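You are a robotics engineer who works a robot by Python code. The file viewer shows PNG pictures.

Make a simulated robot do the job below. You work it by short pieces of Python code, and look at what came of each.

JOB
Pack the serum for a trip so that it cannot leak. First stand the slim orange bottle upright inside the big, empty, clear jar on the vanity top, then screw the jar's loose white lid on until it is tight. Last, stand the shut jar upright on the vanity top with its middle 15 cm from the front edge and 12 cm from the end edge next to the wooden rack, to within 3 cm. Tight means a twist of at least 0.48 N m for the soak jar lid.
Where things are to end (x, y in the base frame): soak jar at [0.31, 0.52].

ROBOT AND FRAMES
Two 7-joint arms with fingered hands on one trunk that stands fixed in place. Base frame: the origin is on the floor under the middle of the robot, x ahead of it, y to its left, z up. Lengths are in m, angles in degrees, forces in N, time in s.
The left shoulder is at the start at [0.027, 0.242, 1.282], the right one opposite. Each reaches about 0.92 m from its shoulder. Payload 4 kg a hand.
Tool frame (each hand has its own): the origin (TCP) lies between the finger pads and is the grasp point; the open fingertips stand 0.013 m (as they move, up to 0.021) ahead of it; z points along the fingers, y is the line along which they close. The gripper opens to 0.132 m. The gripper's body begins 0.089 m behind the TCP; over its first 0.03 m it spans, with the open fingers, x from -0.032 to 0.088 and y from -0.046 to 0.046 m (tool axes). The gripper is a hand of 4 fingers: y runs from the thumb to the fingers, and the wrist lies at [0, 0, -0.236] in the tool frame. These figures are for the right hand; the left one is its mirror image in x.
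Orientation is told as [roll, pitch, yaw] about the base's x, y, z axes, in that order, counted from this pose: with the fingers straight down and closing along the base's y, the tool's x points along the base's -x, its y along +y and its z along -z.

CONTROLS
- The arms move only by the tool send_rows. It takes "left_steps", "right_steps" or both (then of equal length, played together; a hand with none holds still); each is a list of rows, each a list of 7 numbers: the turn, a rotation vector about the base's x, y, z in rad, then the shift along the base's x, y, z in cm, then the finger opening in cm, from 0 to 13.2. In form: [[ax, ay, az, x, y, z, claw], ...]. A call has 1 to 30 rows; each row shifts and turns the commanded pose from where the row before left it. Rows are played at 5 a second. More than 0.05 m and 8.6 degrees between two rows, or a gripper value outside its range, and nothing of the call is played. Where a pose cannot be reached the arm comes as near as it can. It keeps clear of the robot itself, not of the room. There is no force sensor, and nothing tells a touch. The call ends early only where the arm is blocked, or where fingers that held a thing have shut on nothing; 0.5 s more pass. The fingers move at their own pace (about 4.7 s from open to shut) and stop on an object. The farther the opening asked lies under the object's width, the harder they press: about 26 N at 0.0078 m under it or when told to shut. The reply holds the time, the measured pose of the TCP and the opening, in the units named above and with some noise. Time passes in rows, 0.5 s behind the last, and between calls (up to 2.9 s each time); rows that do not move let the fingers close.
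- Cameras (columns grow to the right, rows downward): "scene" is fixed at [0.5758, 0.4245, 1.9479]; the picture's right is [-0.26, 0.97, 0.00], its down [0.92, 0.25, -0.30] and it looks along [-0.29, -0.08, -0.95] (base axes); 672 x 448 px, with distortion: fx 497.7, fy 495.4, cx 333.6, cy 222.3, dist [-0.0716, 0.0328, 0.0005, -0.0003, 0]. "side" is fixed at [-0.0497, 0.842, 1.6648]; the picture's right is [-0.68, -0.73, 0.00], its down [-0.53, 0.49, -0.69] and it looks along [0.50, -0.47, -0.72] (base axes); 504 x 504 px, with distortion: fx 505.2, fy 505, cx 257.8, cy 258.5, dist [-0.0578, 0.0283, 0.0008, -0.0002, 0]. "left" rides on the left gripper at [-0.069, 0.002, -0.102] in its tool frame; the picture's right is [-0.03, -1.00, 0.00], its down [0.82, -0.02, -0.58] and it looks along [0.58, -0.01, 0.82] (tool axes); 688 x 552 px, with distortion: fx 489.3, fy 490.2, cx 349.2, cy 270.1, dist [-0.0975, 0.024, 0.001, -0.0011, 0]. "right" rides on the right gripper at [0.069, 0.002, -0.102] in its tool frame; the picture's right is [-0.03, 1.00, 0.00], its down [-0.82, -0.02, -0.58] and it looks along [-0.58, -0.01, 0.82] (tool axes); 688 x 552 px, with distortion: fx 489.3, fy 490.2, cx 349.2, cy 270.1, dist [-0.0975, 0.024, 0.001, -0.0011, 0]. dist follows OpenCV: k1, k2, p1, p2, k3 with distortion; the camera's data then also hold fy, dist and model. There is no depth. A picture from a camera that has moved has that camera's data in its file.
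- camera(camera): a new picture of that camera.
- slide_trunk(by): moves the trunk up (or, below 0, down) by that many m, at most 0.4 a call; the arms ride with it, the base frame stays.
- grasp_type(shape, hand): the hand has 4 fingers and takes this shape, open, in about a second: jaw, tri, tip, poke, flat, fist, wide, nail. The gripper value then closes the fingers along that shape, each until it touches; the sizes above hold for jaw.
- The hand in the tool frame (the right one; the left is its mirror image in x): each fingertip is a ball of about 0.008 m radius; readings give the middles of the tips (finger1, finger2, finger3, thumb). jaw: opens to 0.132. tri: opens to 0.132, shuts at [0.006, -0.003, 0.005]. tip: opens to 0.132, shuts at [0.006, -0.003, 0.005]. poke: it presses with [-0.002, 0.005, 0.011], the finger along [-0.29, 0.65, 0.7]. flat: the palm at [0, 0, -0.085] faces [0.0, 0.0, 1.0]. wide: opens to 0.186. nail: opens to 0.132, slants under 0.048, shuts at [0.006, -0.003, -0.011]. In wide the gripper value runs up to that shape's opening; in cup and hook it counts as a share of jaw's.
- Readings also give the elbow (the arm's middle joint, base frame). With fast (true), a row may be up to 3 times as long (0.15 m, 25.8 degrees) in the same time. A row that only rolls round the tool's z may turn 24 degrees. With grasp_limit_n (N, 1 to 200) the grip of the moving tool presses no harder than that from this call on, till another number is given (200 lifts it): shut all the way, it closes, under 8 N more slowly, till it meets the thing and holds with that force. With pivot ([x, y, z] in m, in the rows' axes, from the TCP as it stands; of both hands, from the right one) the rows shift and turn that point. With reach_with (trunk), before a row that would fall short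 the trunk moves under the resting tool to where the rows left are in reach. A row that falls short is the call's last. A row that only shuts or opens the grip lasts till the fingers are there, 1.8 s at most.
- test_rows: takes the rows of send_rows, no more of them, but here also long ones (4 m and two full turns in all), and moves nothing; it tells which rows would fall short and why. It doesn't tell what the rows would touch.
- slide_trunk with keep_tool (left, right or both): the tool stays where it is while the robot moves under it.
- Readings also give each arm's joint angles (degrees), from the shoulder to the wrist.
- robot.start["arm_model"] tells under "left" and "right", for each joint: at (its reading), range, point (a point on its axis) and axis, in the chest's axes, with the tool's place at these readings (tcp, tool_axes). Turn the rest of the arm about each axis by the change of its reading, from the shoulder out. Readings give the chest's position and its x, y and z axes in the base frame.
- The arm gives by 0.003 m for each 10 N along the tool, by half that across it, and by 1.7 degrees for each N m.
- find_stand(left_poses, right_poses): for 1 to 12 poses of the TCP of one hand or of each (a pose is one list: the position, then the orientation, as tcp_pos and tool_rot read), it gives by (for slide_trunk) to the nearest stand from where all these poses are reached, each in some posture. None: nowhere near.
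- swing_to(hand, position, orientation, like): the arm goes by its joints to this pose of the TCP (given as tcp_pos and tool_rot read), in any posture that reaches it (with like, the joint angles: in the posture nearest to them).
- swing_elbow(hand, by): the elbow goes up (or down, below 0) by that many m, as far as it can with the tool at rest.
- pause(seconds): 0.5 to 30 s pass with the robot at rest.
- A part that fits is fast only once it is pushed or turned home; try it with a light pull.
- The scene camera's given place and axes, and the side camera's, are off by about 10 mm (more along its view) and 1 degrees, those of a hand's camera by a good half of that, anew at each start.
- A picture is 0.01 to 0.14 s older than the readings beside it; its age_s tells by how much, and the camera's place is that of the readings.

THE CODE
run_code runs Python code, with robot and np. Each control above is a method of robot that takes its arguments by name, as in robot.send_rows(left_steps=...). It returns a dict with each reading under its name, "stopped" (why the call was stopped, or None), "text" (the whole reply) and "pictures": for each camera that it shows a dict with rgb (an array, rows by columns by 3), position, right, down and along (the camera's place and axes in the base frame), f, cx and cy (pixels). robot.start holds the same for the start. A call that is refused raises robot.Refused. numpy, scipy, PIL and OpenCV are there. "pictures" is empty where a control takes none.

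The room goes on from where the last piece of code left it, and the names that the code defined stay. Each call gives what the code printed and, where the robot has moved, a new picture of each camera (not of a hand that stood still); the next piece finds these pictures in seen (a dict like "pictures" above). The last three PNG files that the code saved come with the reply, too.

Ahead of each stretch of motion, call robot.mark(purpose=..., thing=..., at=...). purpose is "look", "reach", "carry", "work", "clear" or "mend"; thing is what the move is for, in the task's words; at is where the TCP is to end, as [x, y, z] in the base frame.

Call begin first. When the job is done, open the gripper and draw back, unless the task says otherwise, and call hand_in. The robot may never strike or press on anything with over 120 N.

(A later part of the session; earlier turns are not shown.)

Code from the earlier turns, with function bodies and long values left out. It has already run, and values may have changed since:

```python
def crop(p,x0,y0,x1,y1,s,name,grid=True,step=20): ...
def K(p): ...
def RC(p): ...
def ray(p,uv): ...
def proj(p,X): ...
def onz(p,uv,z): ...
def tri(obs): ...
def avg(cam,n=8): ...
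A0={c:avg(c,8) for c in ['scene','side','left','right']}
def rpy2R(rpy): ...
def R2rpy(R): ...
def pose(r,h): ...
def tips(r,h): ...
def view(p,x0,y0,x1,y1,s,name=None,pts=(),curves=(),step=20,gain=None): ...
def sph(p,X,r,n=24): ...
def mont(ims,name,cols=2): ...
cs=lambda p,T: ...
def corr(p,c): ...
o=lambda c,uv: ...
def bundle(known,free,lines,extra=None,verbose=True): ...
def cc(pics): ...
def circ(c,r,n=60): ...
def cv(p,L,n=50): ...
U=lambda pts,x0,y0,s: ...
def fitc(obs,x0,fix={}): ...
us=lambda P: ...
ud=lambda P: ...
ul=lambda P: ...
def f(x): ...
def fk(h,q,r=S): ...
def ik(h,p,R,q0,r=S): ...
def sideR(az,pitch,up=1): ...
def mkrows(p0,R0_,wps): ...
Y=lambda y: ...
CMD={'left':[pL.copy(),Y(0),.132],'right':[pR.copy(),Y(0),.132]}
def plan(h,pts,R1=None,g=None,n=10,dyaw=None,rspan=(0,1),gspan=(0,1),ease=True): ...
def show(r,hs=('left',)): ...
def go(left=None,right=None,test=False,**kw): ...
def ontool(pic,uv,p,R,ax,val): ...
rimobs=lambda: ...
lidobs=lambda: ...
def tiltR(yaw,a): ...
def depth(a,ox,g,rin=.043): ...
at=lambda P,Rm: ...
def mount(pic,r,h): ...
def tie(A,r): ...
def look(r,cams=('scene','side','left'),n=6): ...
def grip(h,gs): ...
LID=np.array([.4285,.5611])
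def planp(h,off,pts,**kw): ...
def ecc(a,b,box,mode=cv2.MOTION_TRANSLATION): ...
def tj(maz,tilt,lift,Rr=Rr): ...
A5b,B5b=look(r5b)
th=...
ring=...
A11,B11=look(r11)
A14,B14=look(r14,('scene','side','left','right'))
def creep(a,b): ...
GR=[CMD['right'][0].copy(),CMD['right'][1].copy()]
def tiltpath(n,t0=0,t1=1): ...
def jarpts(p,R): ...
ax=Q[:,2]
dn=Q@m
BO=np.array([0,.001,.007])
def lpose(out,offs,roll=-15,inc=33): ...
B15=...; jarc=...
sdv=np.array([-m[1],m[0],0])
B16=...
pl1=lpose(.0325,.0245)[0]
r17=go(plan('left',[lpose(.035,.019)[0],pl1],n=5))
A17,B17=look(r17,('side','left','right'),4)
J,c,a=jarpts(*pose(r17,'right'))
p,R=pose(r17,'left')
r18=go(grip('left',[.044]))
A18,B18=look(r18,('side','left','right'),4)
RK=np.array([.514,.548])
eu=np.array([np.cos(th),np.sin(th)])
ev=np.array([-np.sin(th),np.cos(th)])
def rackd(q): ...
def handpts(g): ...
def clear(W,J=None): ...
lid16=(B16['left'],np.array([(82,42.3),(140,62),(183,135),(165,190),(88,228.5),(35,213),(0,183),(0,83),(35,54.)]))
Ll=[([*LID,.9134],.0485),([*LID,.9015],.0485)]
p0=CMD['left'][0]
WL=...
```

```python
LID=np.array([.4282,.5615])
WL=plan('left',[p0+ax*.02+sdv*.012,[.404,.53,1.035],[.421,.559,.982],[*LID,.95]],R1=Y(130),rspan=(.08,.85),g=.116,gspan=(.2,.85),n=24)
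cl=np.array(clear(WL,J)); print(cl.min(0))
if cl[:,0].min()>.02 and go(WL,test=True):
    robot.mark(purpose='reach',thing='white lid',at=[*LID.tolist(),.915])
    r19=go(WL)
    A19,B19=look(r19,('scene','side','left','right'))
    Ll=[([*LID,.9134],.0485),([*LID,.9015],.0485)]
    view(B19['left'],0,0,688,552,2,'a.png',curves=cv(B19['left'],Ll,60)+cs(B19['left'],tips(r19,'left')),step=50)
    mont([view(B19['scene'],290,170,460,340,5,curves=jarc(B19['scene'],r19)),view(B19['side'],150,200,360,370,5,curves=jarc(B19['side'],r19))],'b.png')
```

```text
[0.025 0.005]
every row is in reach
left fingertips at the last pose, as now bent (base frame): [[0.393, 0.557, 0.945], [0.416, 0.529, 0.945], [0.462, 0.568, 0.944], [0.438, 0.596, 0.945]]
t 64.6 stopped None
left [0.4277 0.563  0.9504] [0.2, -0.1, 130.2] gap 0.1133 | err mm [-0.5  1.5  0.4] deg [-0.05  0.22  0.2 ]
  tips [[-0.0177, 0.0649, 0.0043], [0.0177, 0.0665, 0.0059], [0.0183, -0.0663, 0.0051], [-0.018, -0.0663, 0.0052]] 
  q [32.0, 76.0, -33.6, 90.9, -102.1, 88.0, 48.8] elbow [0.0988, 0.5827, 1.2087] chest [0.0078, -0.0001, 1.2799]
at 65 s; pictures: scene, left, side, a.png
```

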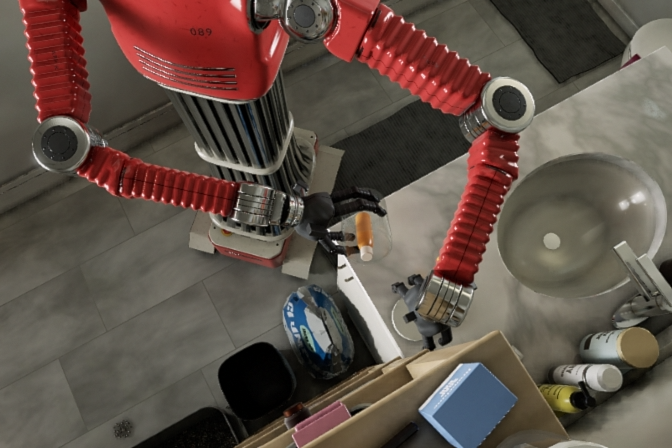

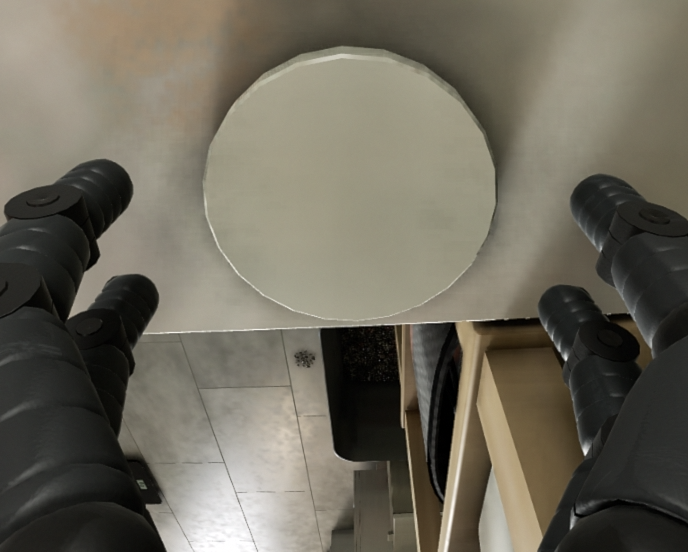

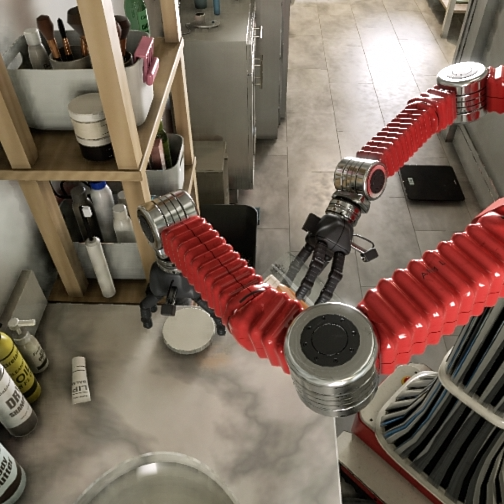

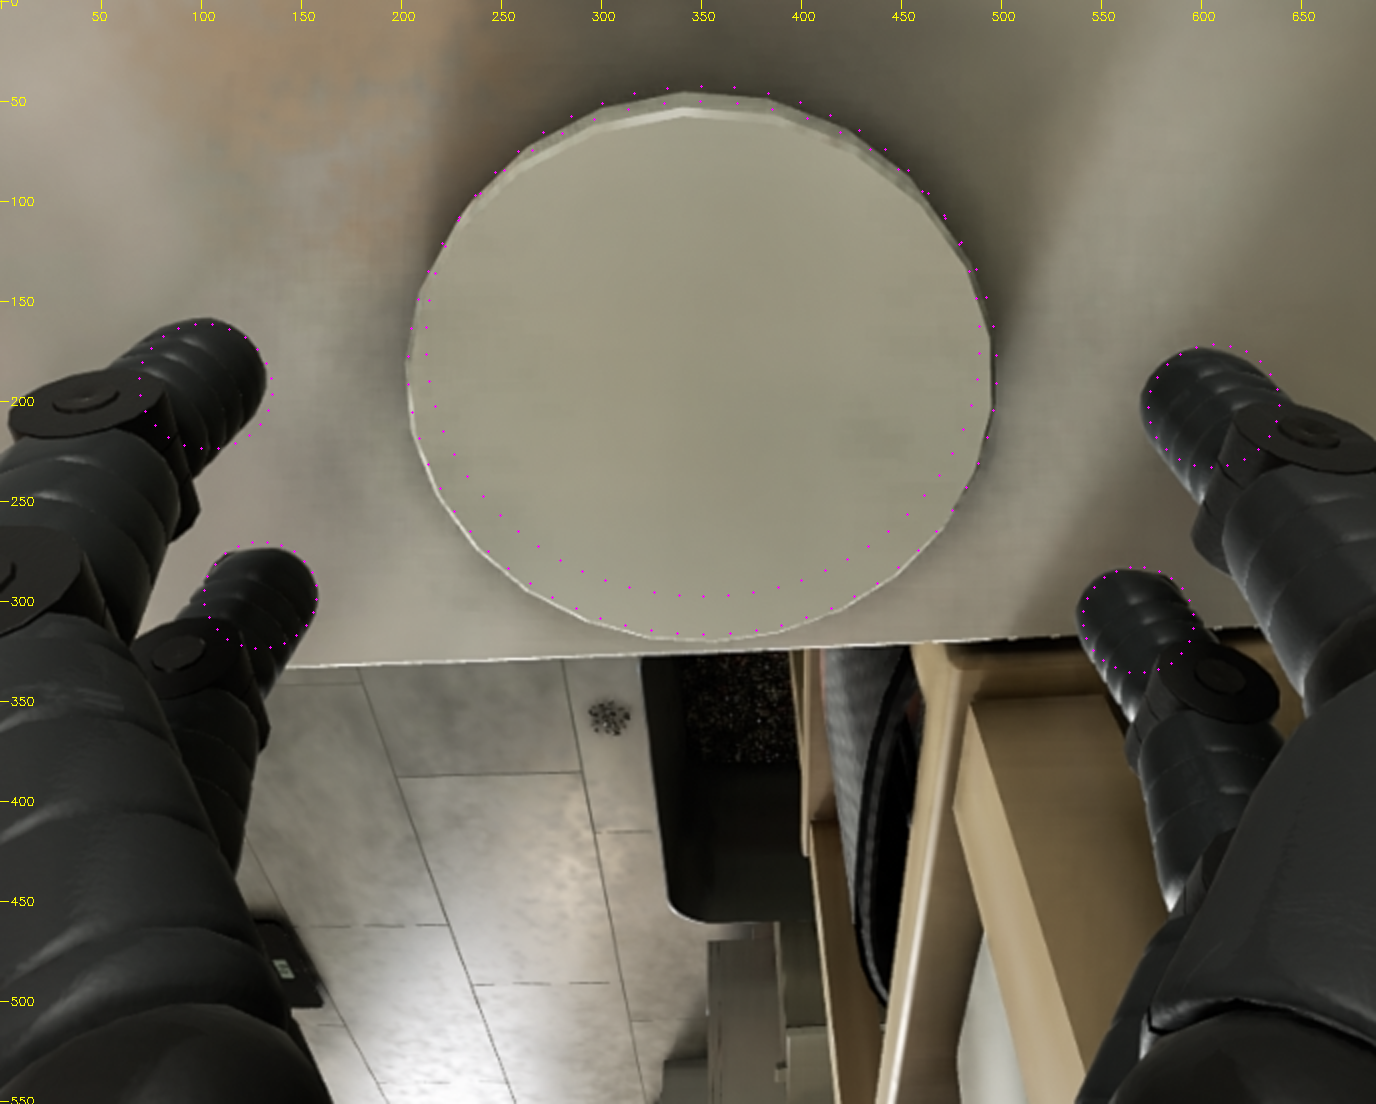

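```python
WR=tiltpath(28,1,0)
if go(right=WR,test=True):
    robot.mark(purpose='carry',thing='clear jar with the bottle',at=GR[0].tolist())
    r20=go(right=WR); show(r20)
    A20,B20=look(r20,('scene','side','left','right'))
    mont([view(A['right'],0,0,688,552,1.4,step=50) for A in(A14,A20)],'a.png')
    mont([view(B20['scene'],320,180,420,280,8,curves=jarc(B20['scene'],r20),step=10),view(B20['side'],250,240,350,340,8,curves=jarc(B20['side'],r20),step=10)],'b.png')
```

```text
every row is in reach
right fingertips at the last pose, as now bent (base frame): [[0.24, 0.421, 0.956], [0.241, 0.43, 0.99], [0.341, 0.412, 0.99], [0.342, 0.402, 0.955]]
t 70.4 stopped None
right [0.2901 0.4105 0.9743] [0.2, -75.1, 79.8] gap 0.085 | err mm [ 0.1 -1.5  1.3] deg [ 0.11  0.03 -0.01]
  tips [[0.018, 0.0494, 0.0048], [-0.0182, 0.0513, 0.0042], [-0.0186, -0.0522, 0.0057], [0.0179, -0.0518, 0.0048]] 
  q [49.9, -11.9, -95.9, 85.4, -1.3, -24.6, -36.9] elbow [0.2782, -0.1386, 1.054] chest [0.0076, -0.0004, 1.2803]
t 70.4 stopped None
left [0.4272 0.5613 0.9498] [0.1, -0.1, 130.2] gap 0.1133 | err mm [-1.  -0.2 -0.2] deg [0.01 0.14 0.2 ]
  tips [[-0.0177, 0.0649, 0.0043], [0.0177, 0.0665, 0.0059], [0.0183, -0.0663, 0.0051], [-0.018, -0.0663, 0.0052]] 
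  q [31.9, 76.0, -33.6, 91.0, -102.2, 87.9, 48.9] elbow [0.1006, 0.5784, 1.2076] chest [0.0076, -0.0004, 1.2803]
at 70 s; pictures: scene, right, side, a.png, b.png
```

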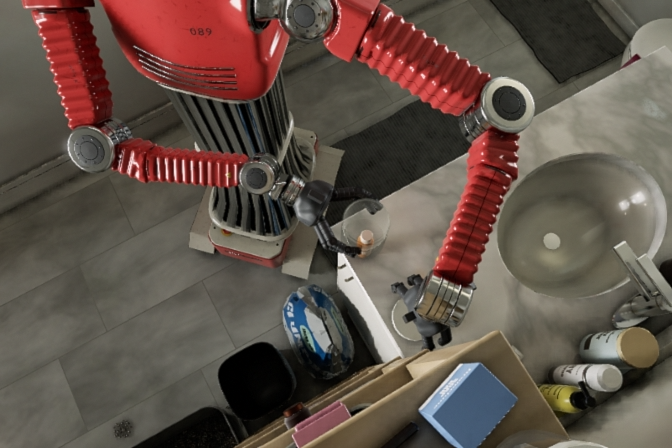

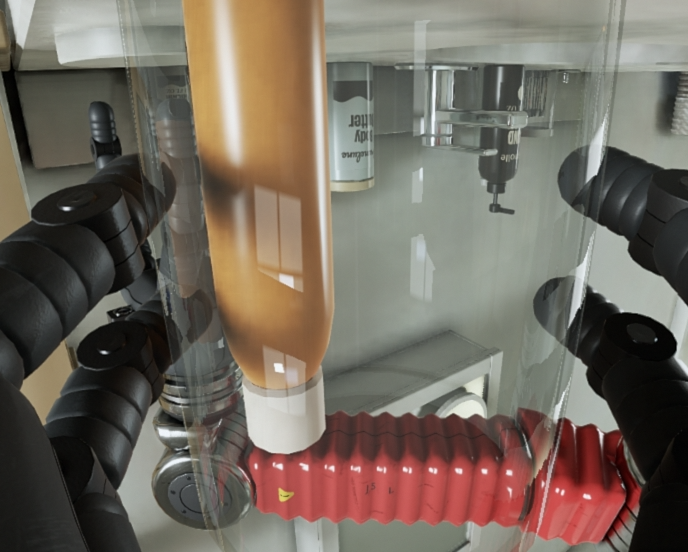

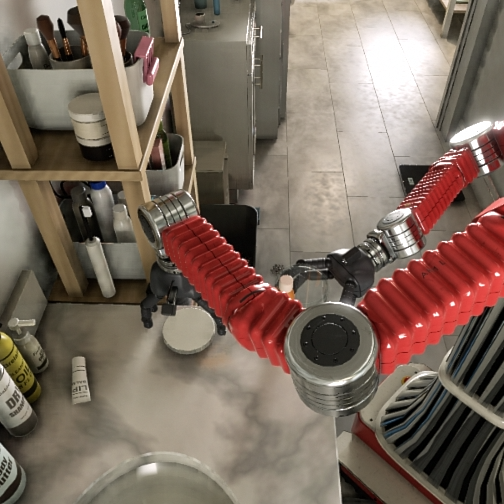

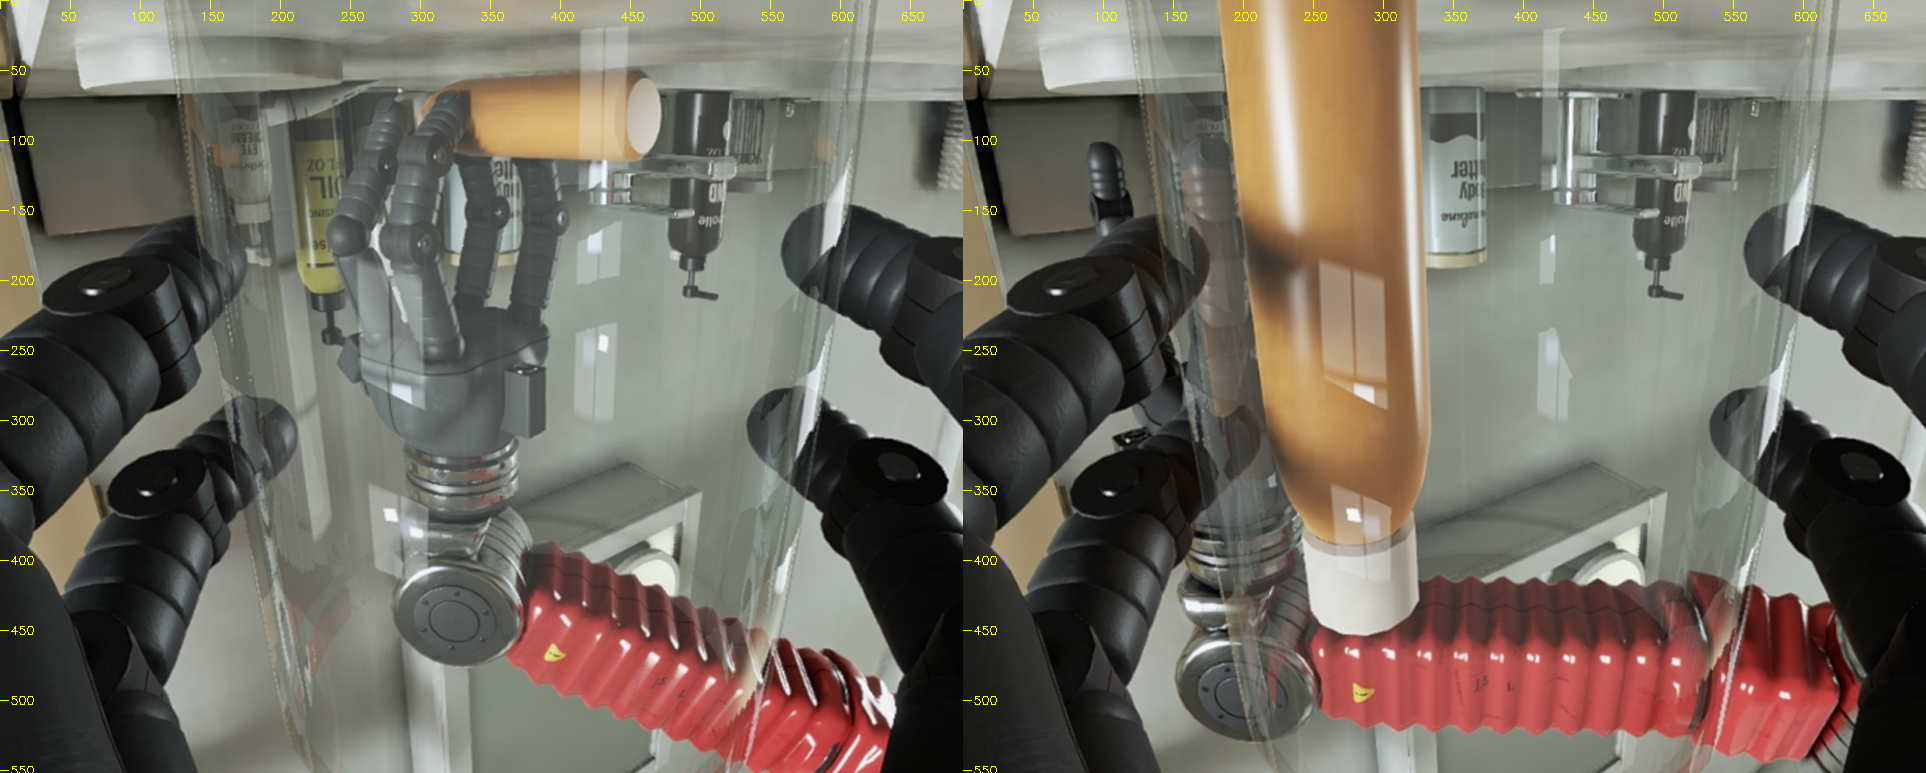

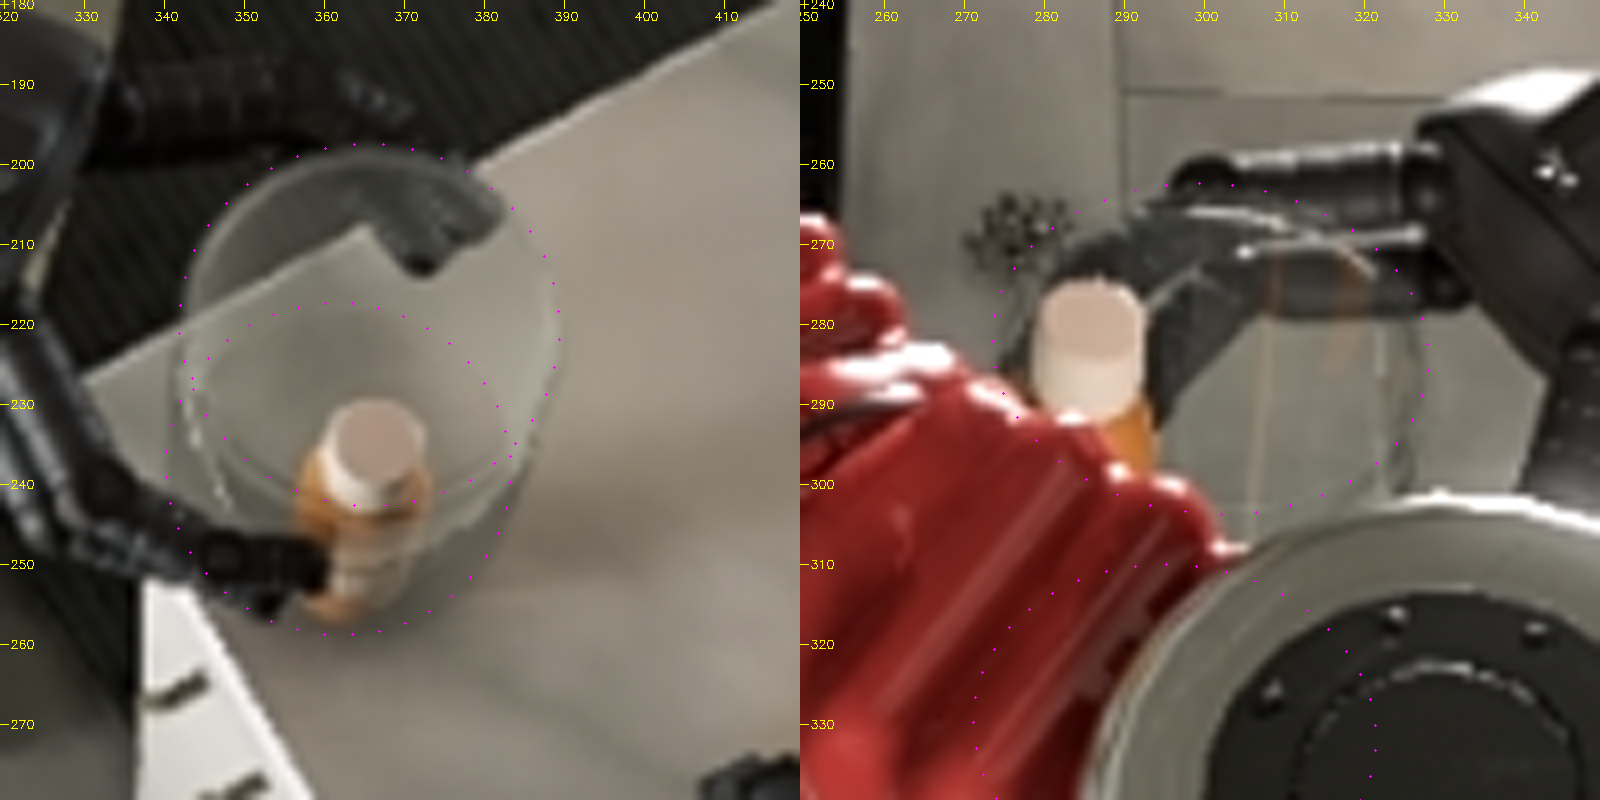

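```python
print('cap in jar',tri([(B20['scene'],(366.7,234.3)),(B20['side'],(286,279.2))]))
l19=(B19['left'],np.array([(202.7,183),(496.5,185),(350,320.3),(341,54),(262,294.5),(448,288),(238,273),(482,131),(210,146.)]))
sc0=(cc(A0)['scene'],U([(92,815),(283,627),(473,815),(283,1008),(148,682),(418,950)],380,215,8))
l5b=(cc(A5b)['left'],np.array([(403.3,200),(462,240.7),(535,187),(478,150.5)]))
l11=(B11['left'],np.array([(510.5,143),(513,92),(530,38),(545,228),(630,267),(685,261.)]))
for obs_ in([l19,sc0],[l19,lid16],[l19,l11],[l19,l5b],[l19,lid16,l11,l5b,sc0]): print(fitc(obs_,[.428,.56,.91,.049])[0])
```

```text
cap in jar (array([0.3174, 0.4222, 1.0332]), [array([-0. , -0.1]), array([-0.1,  0. ])])
[0.4288 0.561  0.9145 0.0486]
[0.4279 0.5615 0.9163 0.0482]
[0.4283 0.5608 0.9139 0.049 ]
[0.4284 0.5609 0.9152 0.0481]
[0.4282 0.5617 0.9154 0.0486]
at 70 s; pictures: none, as the robot has not moved
```

```python
LID=np.array([.4284,.5610])
robot.mark(purpose='reach',thing='white lid',at=[*LID.tolist(),.915])
r21=go(plan('left',[[*(LID+[.0008,-.0006]),.9142]],g=.108,gspan=(0,.4),n=6))
A21,B21=look(r21,('side','left','right'),4); T21=tips(r21,'left');print(T21)
Ll=[([*LID,.9148],.0486),([*LID,.903],.0486)]
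mont([view(B21['right'],40,10,200,130,5,step=10,curves=cs(B21['right'],T21)),view(B21['side'],130,280,250,370,6.6,step=10)],'a.png')
view(B21['left'],0,0,688,552,2,'b.png',curves=cv(B21['left'],Ll,60)+cs(B21['left'],T21),step=50)
```

```text
t 72.0 stopped None
left [0.4297 0.5623 0.9181] [0.0, 0.2, 130.2] gap 0.1066 | err mm [0.5 1.9 3.9] deg [-0.15 -0.13  0.2 ]
  tips [[-0.0179, 0.0611, 0.0053], [0.0185, 0.0621, 0.0051], [0.018, -0.0603, 0.0053], [-0.0174, -0.0621, 0.005]] 
  q [30.0, 74.1, -34.9, 88.8, -103.8, 84.5, 48.1] elbow [0.1024, 0.5784, 1.1968] chest [0.0065, 0.0003, 1.2805]
[[0.3715 0.5365 0.9127]
 [0.3942 0.5081 0.9131]
 [0.4874 0.5875 0.9129]
 [0.4659 0.6157 0.913 ]]
at 72 s; pictures: scene, left, side, a.png, b.png
```

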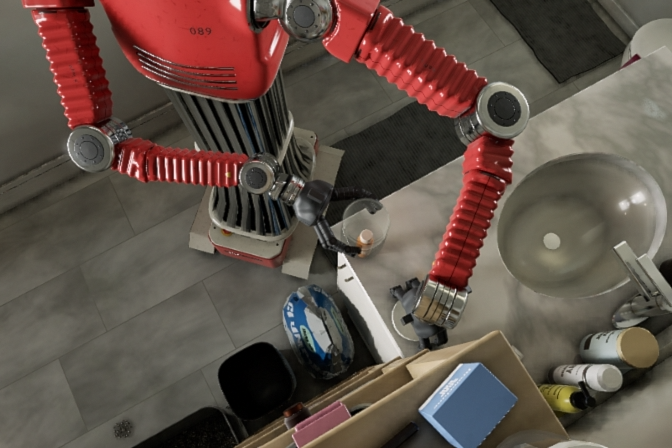

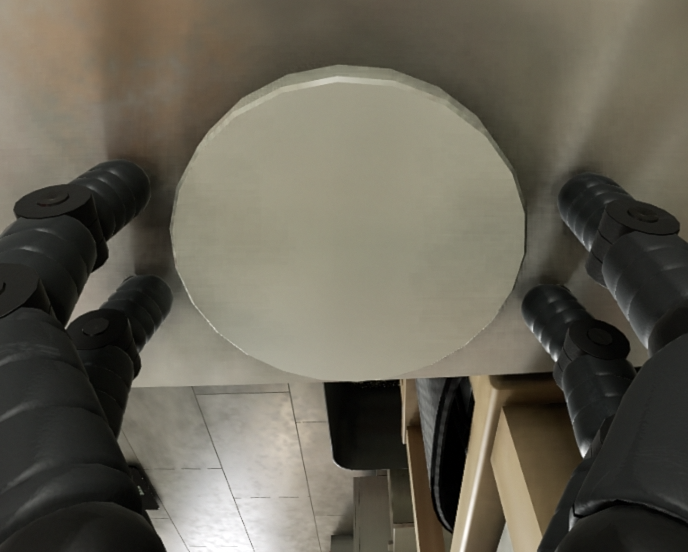

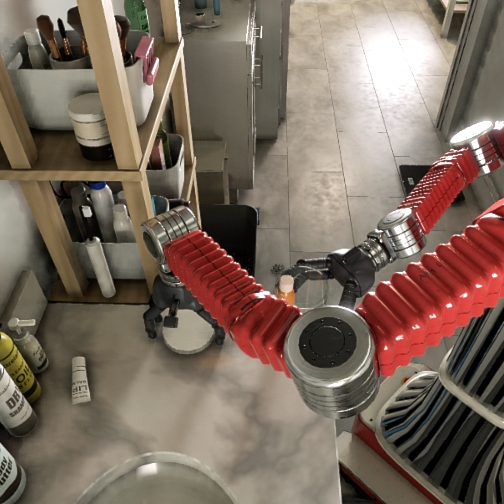

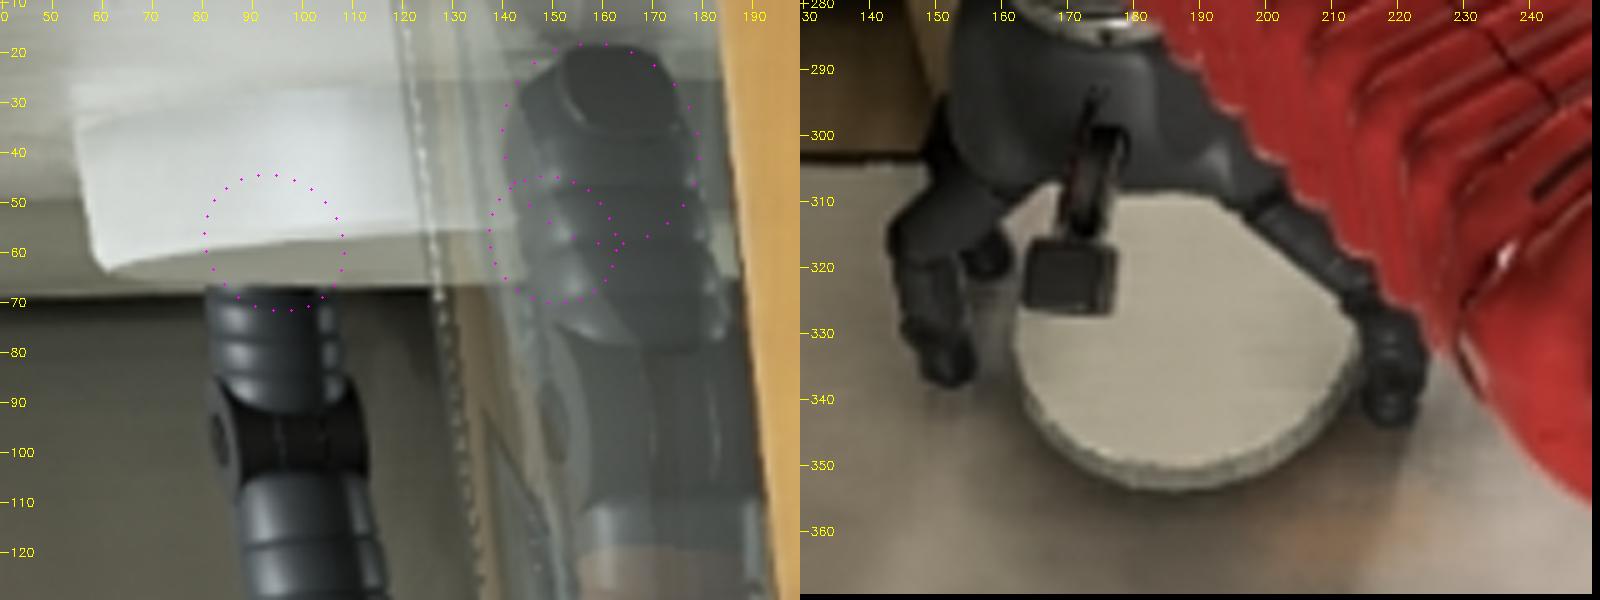

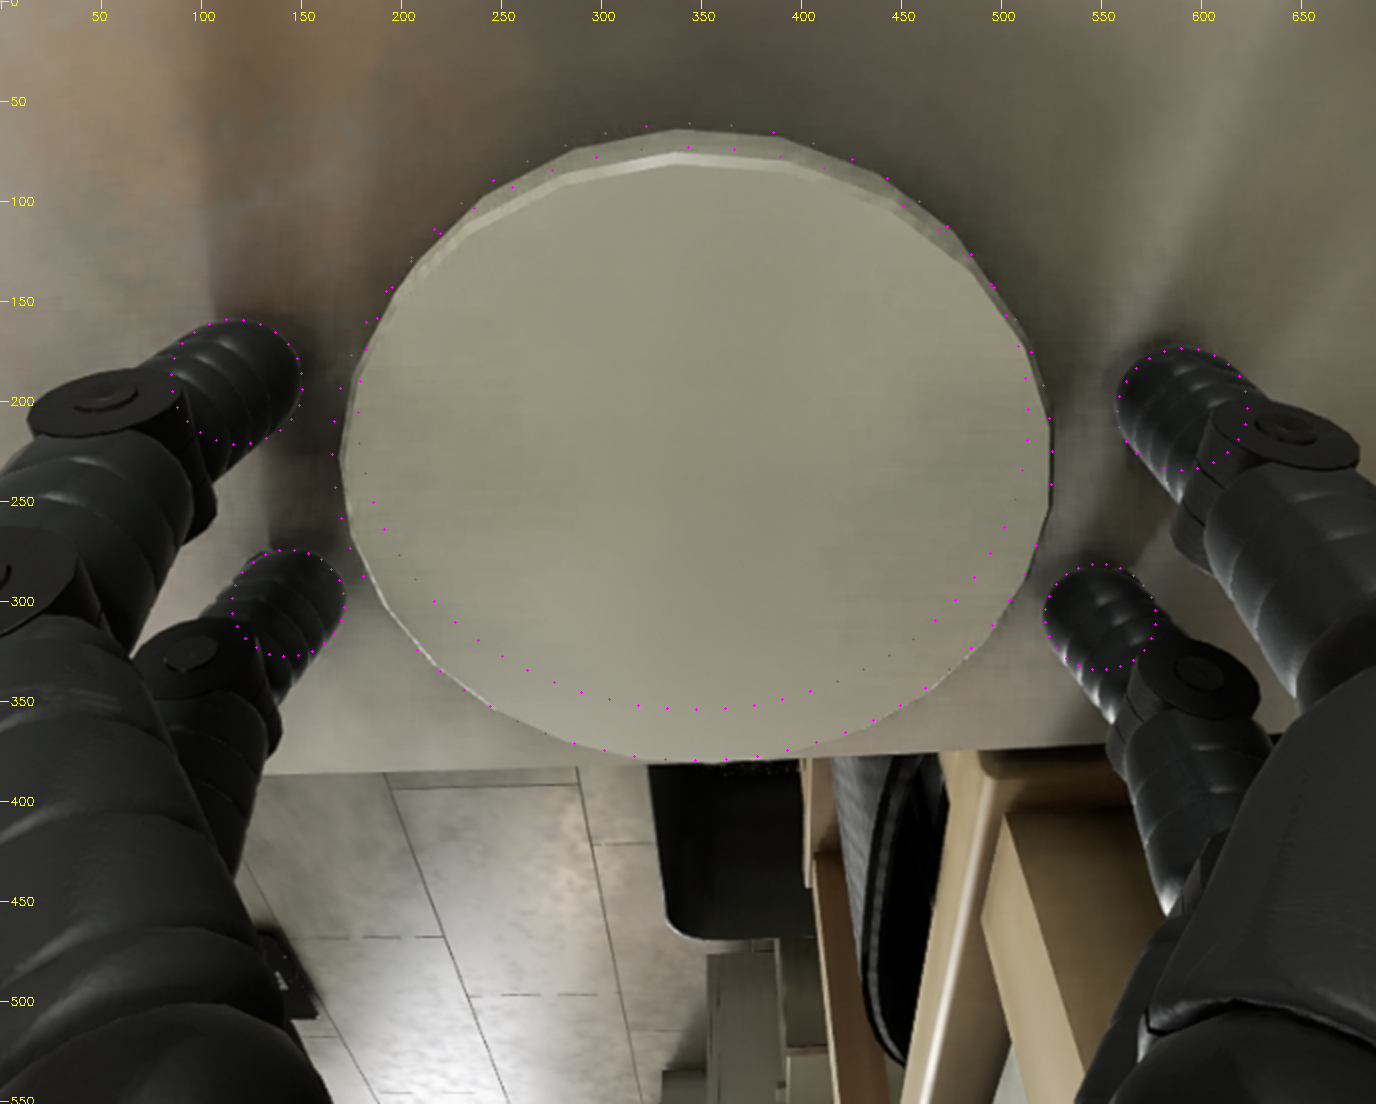

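```python
p0=CMD['left'][0]+[0,0,.0022]
r22=go([(p0,CMD['left'][1],.108),(p0,CMD['left'][1],0)],grasp_limit_n=24)
A22,B22=look(r22,('side','left','right'),4); T22=tips(r22,'left');print(T22)
mont([view(B22['right'],40,10,200,130,5,step=10,curves=cs(B22['right'],T22)),view(B22['side'],130,280,250,370,6.6,step=10)],'a.png')
view(B22['left'],0,0,688,552,2,'b.png',curves=cv(B22['left'],Ll,60)+cs(B22['left'],T22),step=50)
```

```text
t 75.1 stopped None
left [0.4283 0.5612 0.9182] [0.1, 0.2, 130.2] gap 0.0798 | err mm [-0.9  0.8  1.8] deg [-0.22 -0.05  0.2 ]
  tips [[-0.0179, 0.0496, 0.005], [0.0176, 0.0476, 0.005], [0.0184, -0.0487, 0.0045], [-0.0191, -0.0485, 0.0051]] 
  q [30.1, 74.1, -34.8, 89.0, -103.7, 84.6, 48.3] elbow [0.1024, 0.5784, 1.1968] chest [0.0066, 0.0005, 1.2804]
[[0.3789 0.5428 0.9132]
 [0.4033 0.517  0.9133]
 [0.4774 0.5786 0.9137]
 [0.453  0.6071 0.9129]]
at 75 s; pictures: scene, left, side, a.png, b.png
```

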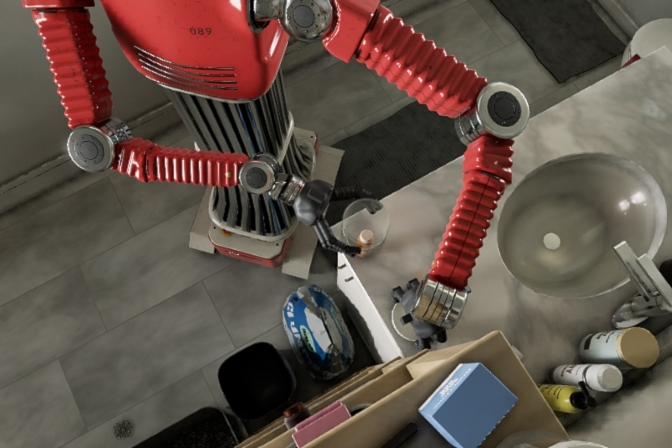

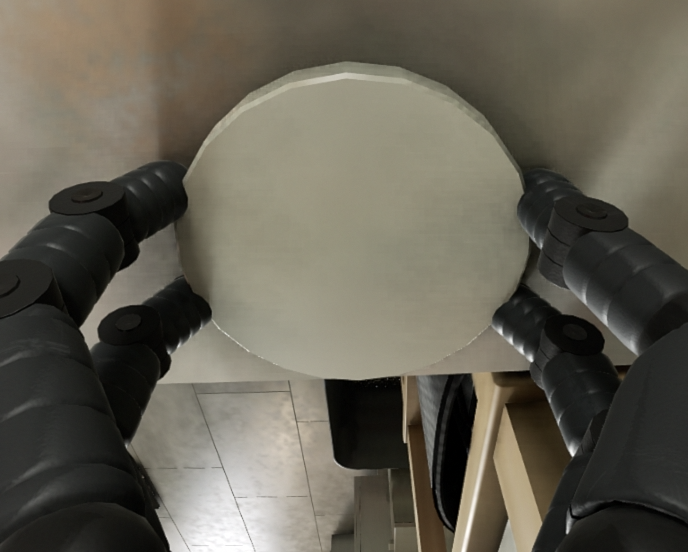

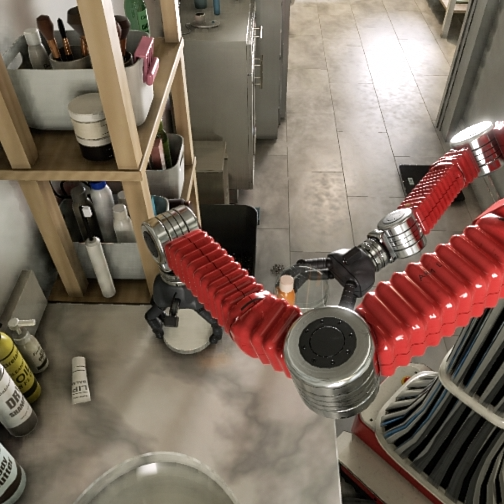

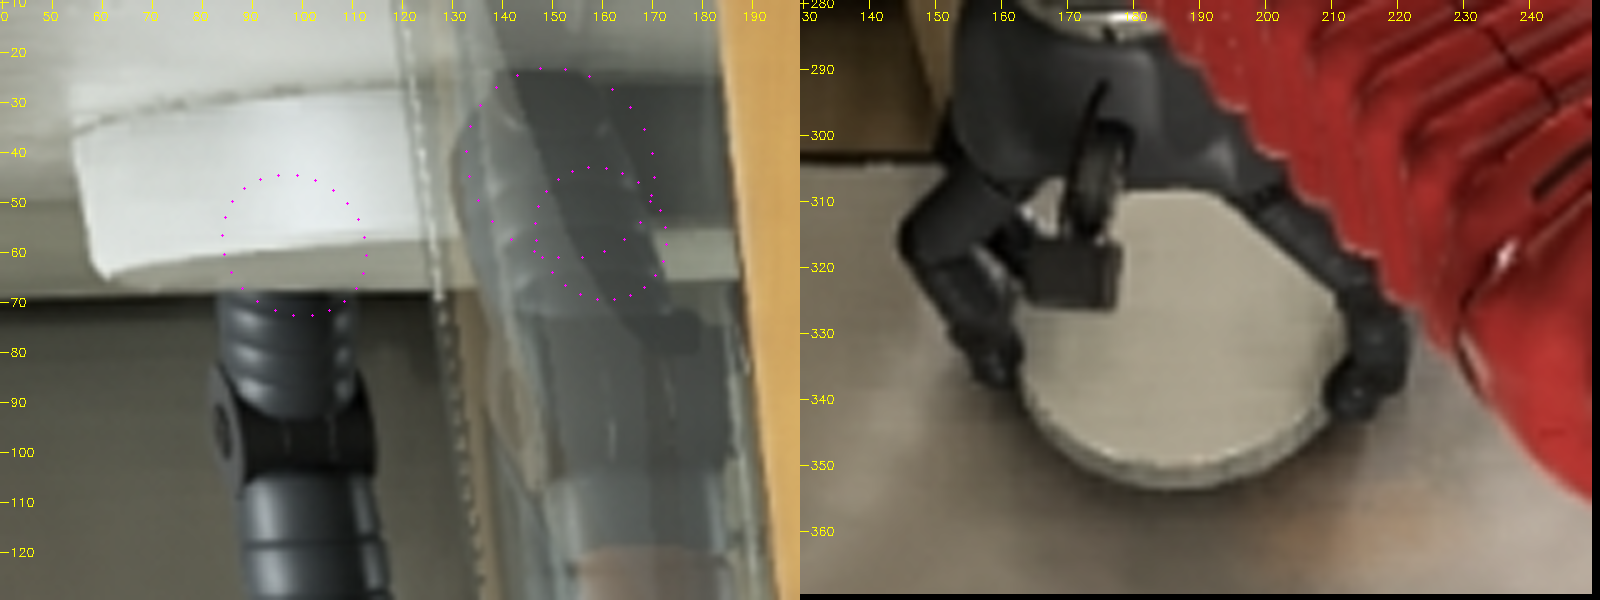

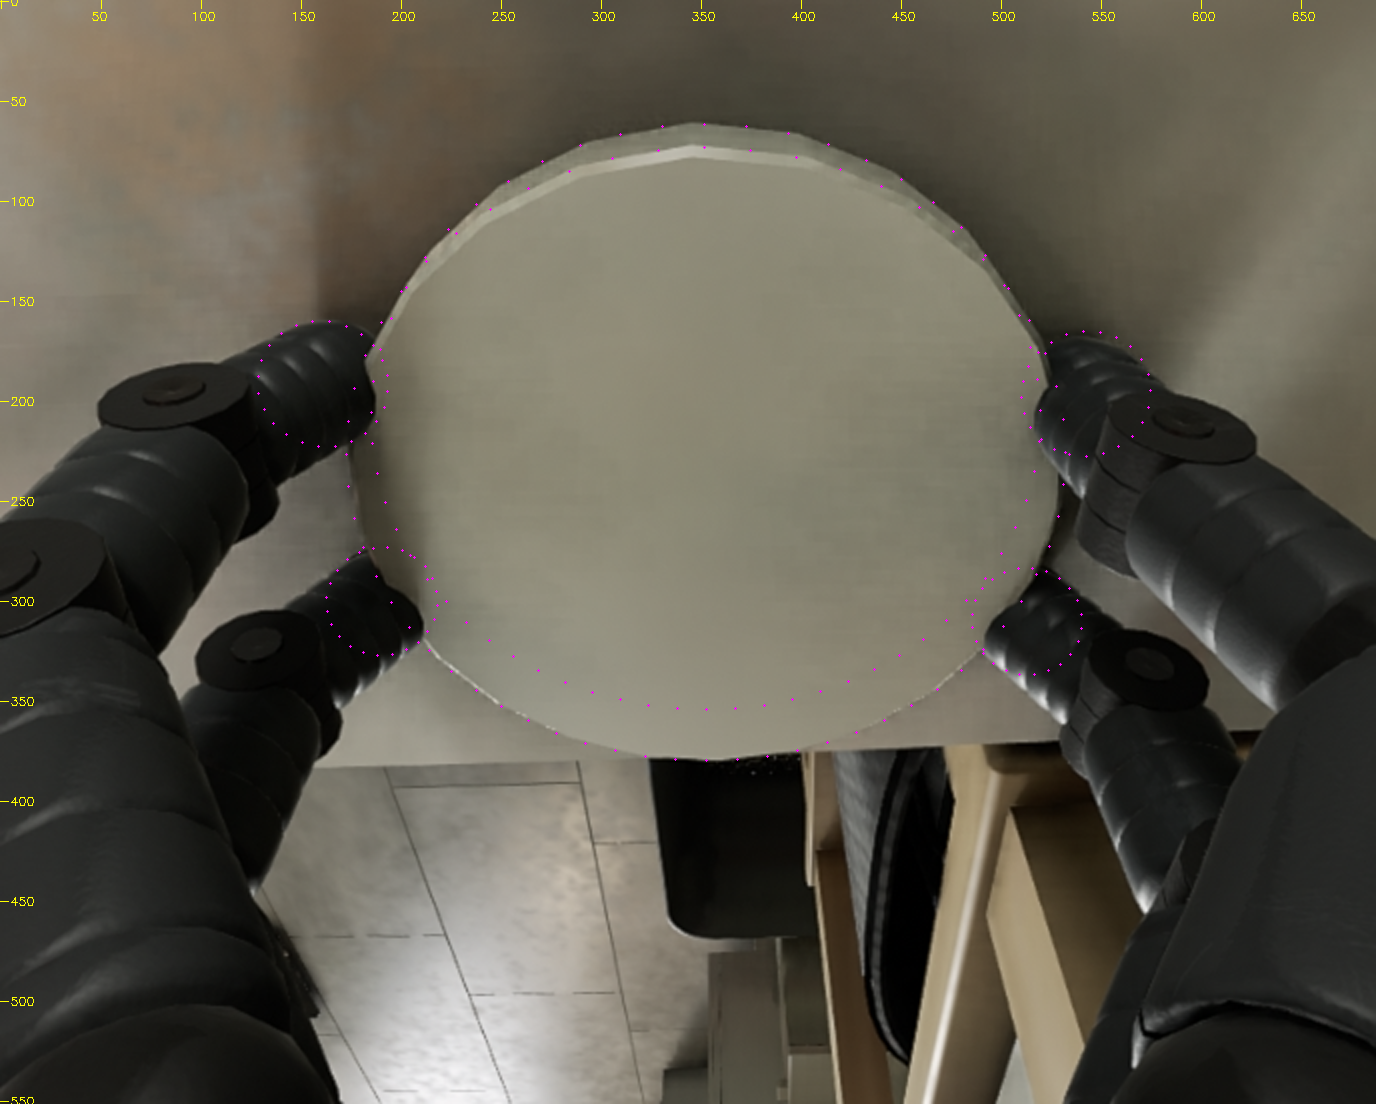

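```python
Jc=jarpts(*pose(r22,'right'))[1]; print('jar axis',Jc, pose(r22,'right')[0])
robot.mark(purpose='carry',thing='white lid',at=[float(Jc[0]),float(Jc[1]),1.045])
p0=CMD['left'][0]
WL=plan('left',[p0+[-.003,0,.012],[.395,.555,.94],[.362,.535,.952]],dyaw=45,rspan=(.15,1),n=15)
Jn=np.concatenate([ring(np.r_[Jc[:2],z],np.array([0,0,1.]),.048,36) for z in np.linspace(.905,1.04,8)])
print(np.array(clear([(p,R,.082) for p,R,g in WL],Jn)).min(0))
t=robot.test_rows(left_steps=mkrows(*CMD['left'][:2],WL+[([.35,.52,1.07],Y(195),0),([*Jc[:2],1.07],Y(208),0),([*Jc[:2],1.043],Y(208),0),([*Jc[:2],1.043],Y(50),0),([*Jc[:2],1.043],Y(-110),0)]))['text'];print(t)
r23=go(WL); A23,B23=look(r23,('left','right'),4)
mont([view(A['left'],110,40,600,400,1.9,step=50) for A in(A22,A23)],'a.png')
```

```text
jar axis [0.2914 0.413  0.9744] [0.2899 0.4101 0.9742]
[0.024 0.022]
every row is in reach
left fingertips at the last pose, as now bent (base frame): [[0.331, 0.38, 1.038], [0.342, 0.414, 1.038], [0.251, 0.447, 1.038], [0.238, 0.412, 1.038]]
t 78.6 stopped None
left [0.3608 0.5355 0.9525] [0.1, -0.2, 175.1] gap 0.0798 | err mm [-1.2  0.5  0.5] deg [-0.08  0.21  0.1 ]
  tips [[-0.0179, 0.0496, 0.005], [0.0176, 0.0476, 0.005], [0.0184, -0.0487, 0.0045], [-0.0191, -0.0485, 0.0051]] 
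  q [20.0, 91.8, -35.2, 107.1, -93.2, 73.8, 101.9] elbow [0.0549, 0.5961, 1.2828] chest [0.0064, 0.0007, 1.2811]
at 79 s; pictures: scene, left, side, a.png
```

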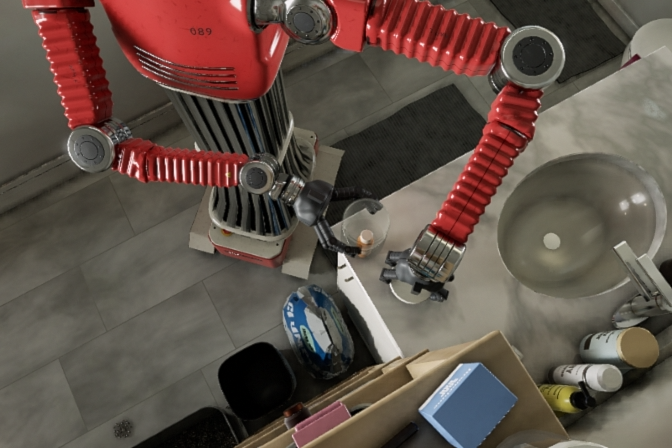

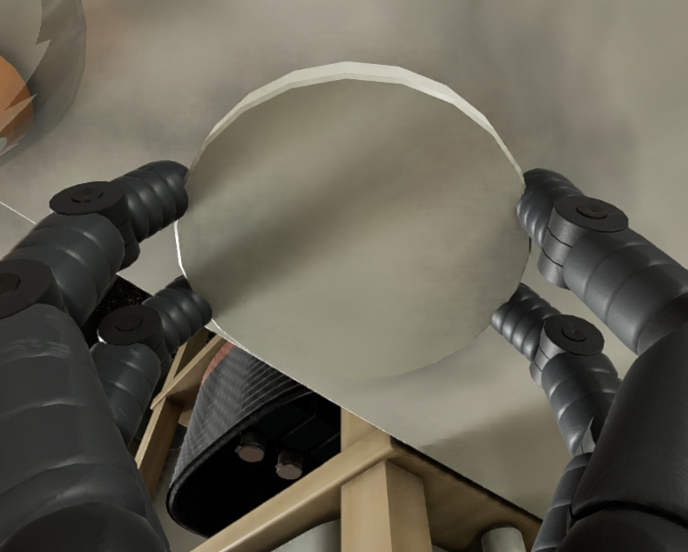

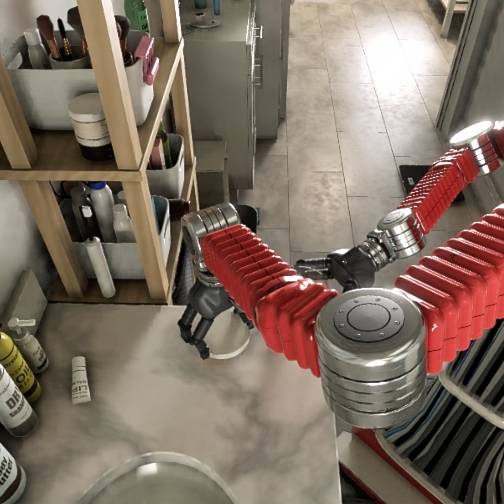

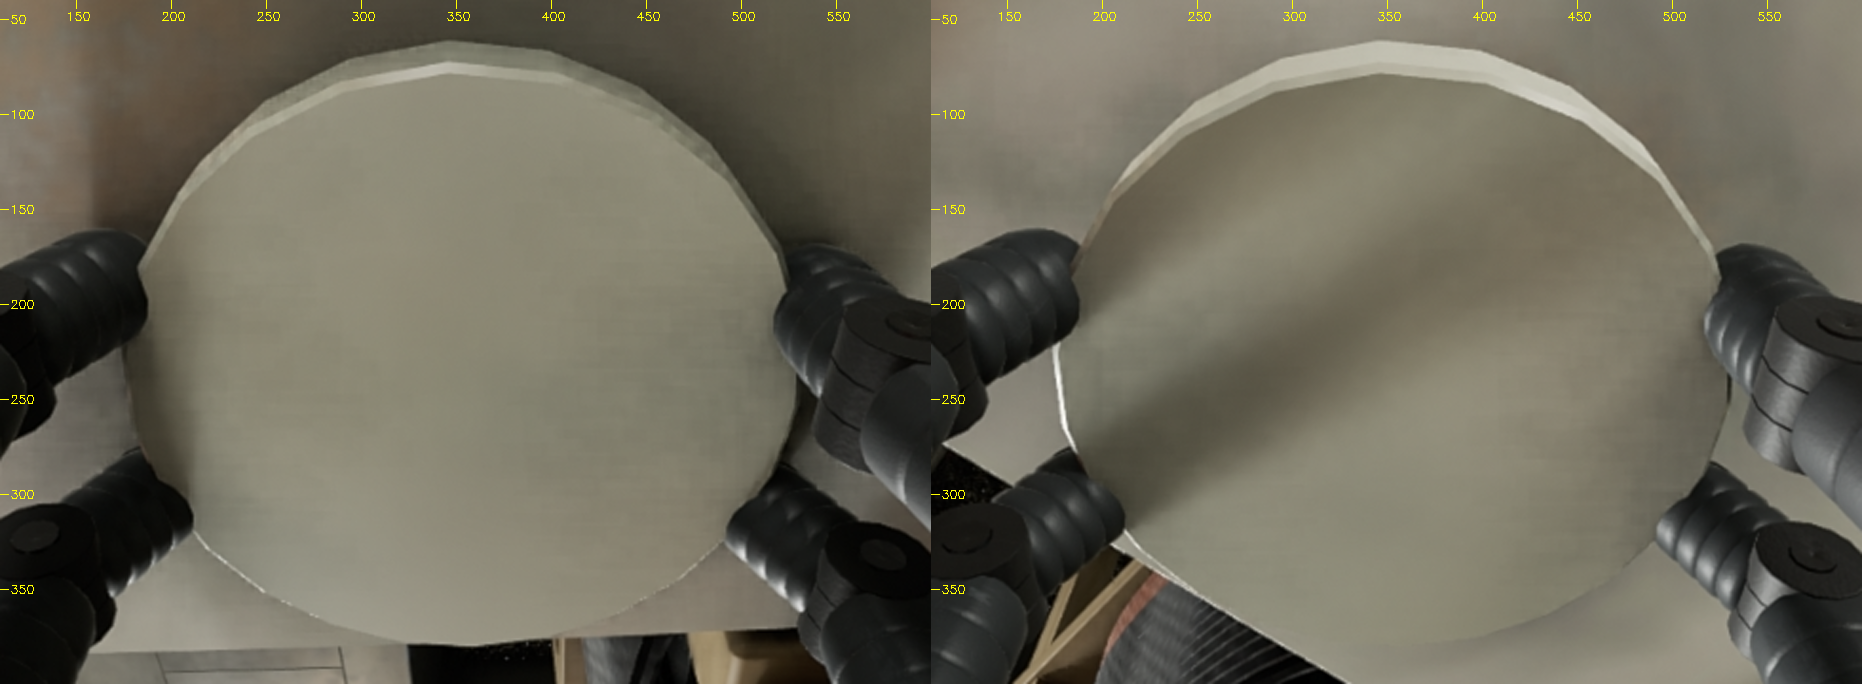

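```python
JX=np.array([.2913,.4145])
WL=plan('left',[[.356,.526,1.03],[.335,.49,1.076],[.305,.438,1.08],[*JX,1.066]],dyaw=33,n=18)
print(clear([(p,R,.082) for p,R,g in WL],Jn))
print([round(min(np.linalg.norm(Jn-q,axis=1).min() for q in circ(p-[0,0,.015],.0486,36)),3) for p,R,g in WL])
if go(WL,test=True):
    r24=go(WL); show(r24,('right',)); A24,B24=look(r24,('scene','side','left','right'),8)
    def lidc(p,r):
        pp,RR=pose(r,'left'); return [proj(p,ring(pp+RR@[0,0,z],RR[:,2],.0486,40)) for z in(.0034,.0152)]
    view(B24['right'],130,300,620,552,3,'a.png',step=50,curves=lidc(B24['right'],r24)+jarc(B24['right'],r24))
    view(B24['left'],110,0,600,400,3,'b.png',step=50,curves=jarc(B24['left'],r24))
    mont([view(B24['scene'],320,170,420,270,8,step=10),view(B24['side'],250,230,350,330,8,step=10,curves=lidc(B24['side'],r24))],'c.png')
```

```text
[(0.091, 0.023), (0.091, 0.023), (0.091, 0.023), (0.092, 0.024), (0.093, 0.022), (0.095, 0.021), (0.097, 0.018), (0.102, 0.016), (0.111, 0.013), (0.123, 0.019), (0.135, 0.023), (0.149, 0.026), (0.163, 0.024), (0.175, 0.024), (0.185, 0.02), (0.192, 0.015), (0.196, 0.012), (0.198, 0.011)]
[np.float64(0.045), np.float64(0.044), np.float64(0.044), np.float64(0.043), np.float64(0.041), np.float64(0.038), np.float64(0.035), np.float64(0.028), np.float64(0.015), np.float64(0.02), np.float64(0.023), np.float64(0.024), np.float64(0.025), np.float64(0.025), np.float64(0.022), np.float64(0.016), np.float64(0.012), np.float64(0.011)]
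every row is in reach
left fingertips at the last pose, as now bent (base frame): [[0.298, 0.364, 1.061], [0.329, 0.381, 1.061], [0.284, 0.467, 1.061], [0.251, 0.449, 1.061]]
t 82.6 stopped None
left [0.292  0.4143 1.0653] [0.1, -0.3, -152.1] gap 0.0798 | err mm [ 0.7 -0.2 -0.7] deg [-0.23  0.22 -0.1 ]
  tips [[-0.0179, 0.0496, 0.005], [0.0176, 0.0476, 0.005], [0.0184, -0.0487, 0.0045], [-0.0191, -0.0485, 0.0051]] 
  q [26.1, 104.8, -27.9, 135.1, -81.9, 78.8, 155.5] elbow [0.0189, 0.5884, 1.3613] chest [0.0063, 0.0007, 1.2811]
t 82.6 stopped None
right [0.2902 0.4105 0.9741] [0.0, -75.0, 80.0] gap 0.085 | err mm [ 0.2 -1.5  1.1] deg [ 0. -0.  0.]
  tips [[0.018, 0.0494, 0.0048], [-0.0182, 0.0513, 0.0042], [-0.0186, -0.0522, 0.0057], [0.0181, -0.0521, 0.0062]] 
  q [49.9, -11.9, -95.9, 85.5, -1.3, -24.7, -36.9] elbow [0.2782, -0.1386, 1.054] chest [0.0063, 0.0007, 1.2811]
at 83 s; pictures: scene, left, side, a.png, b.png, c.png
```

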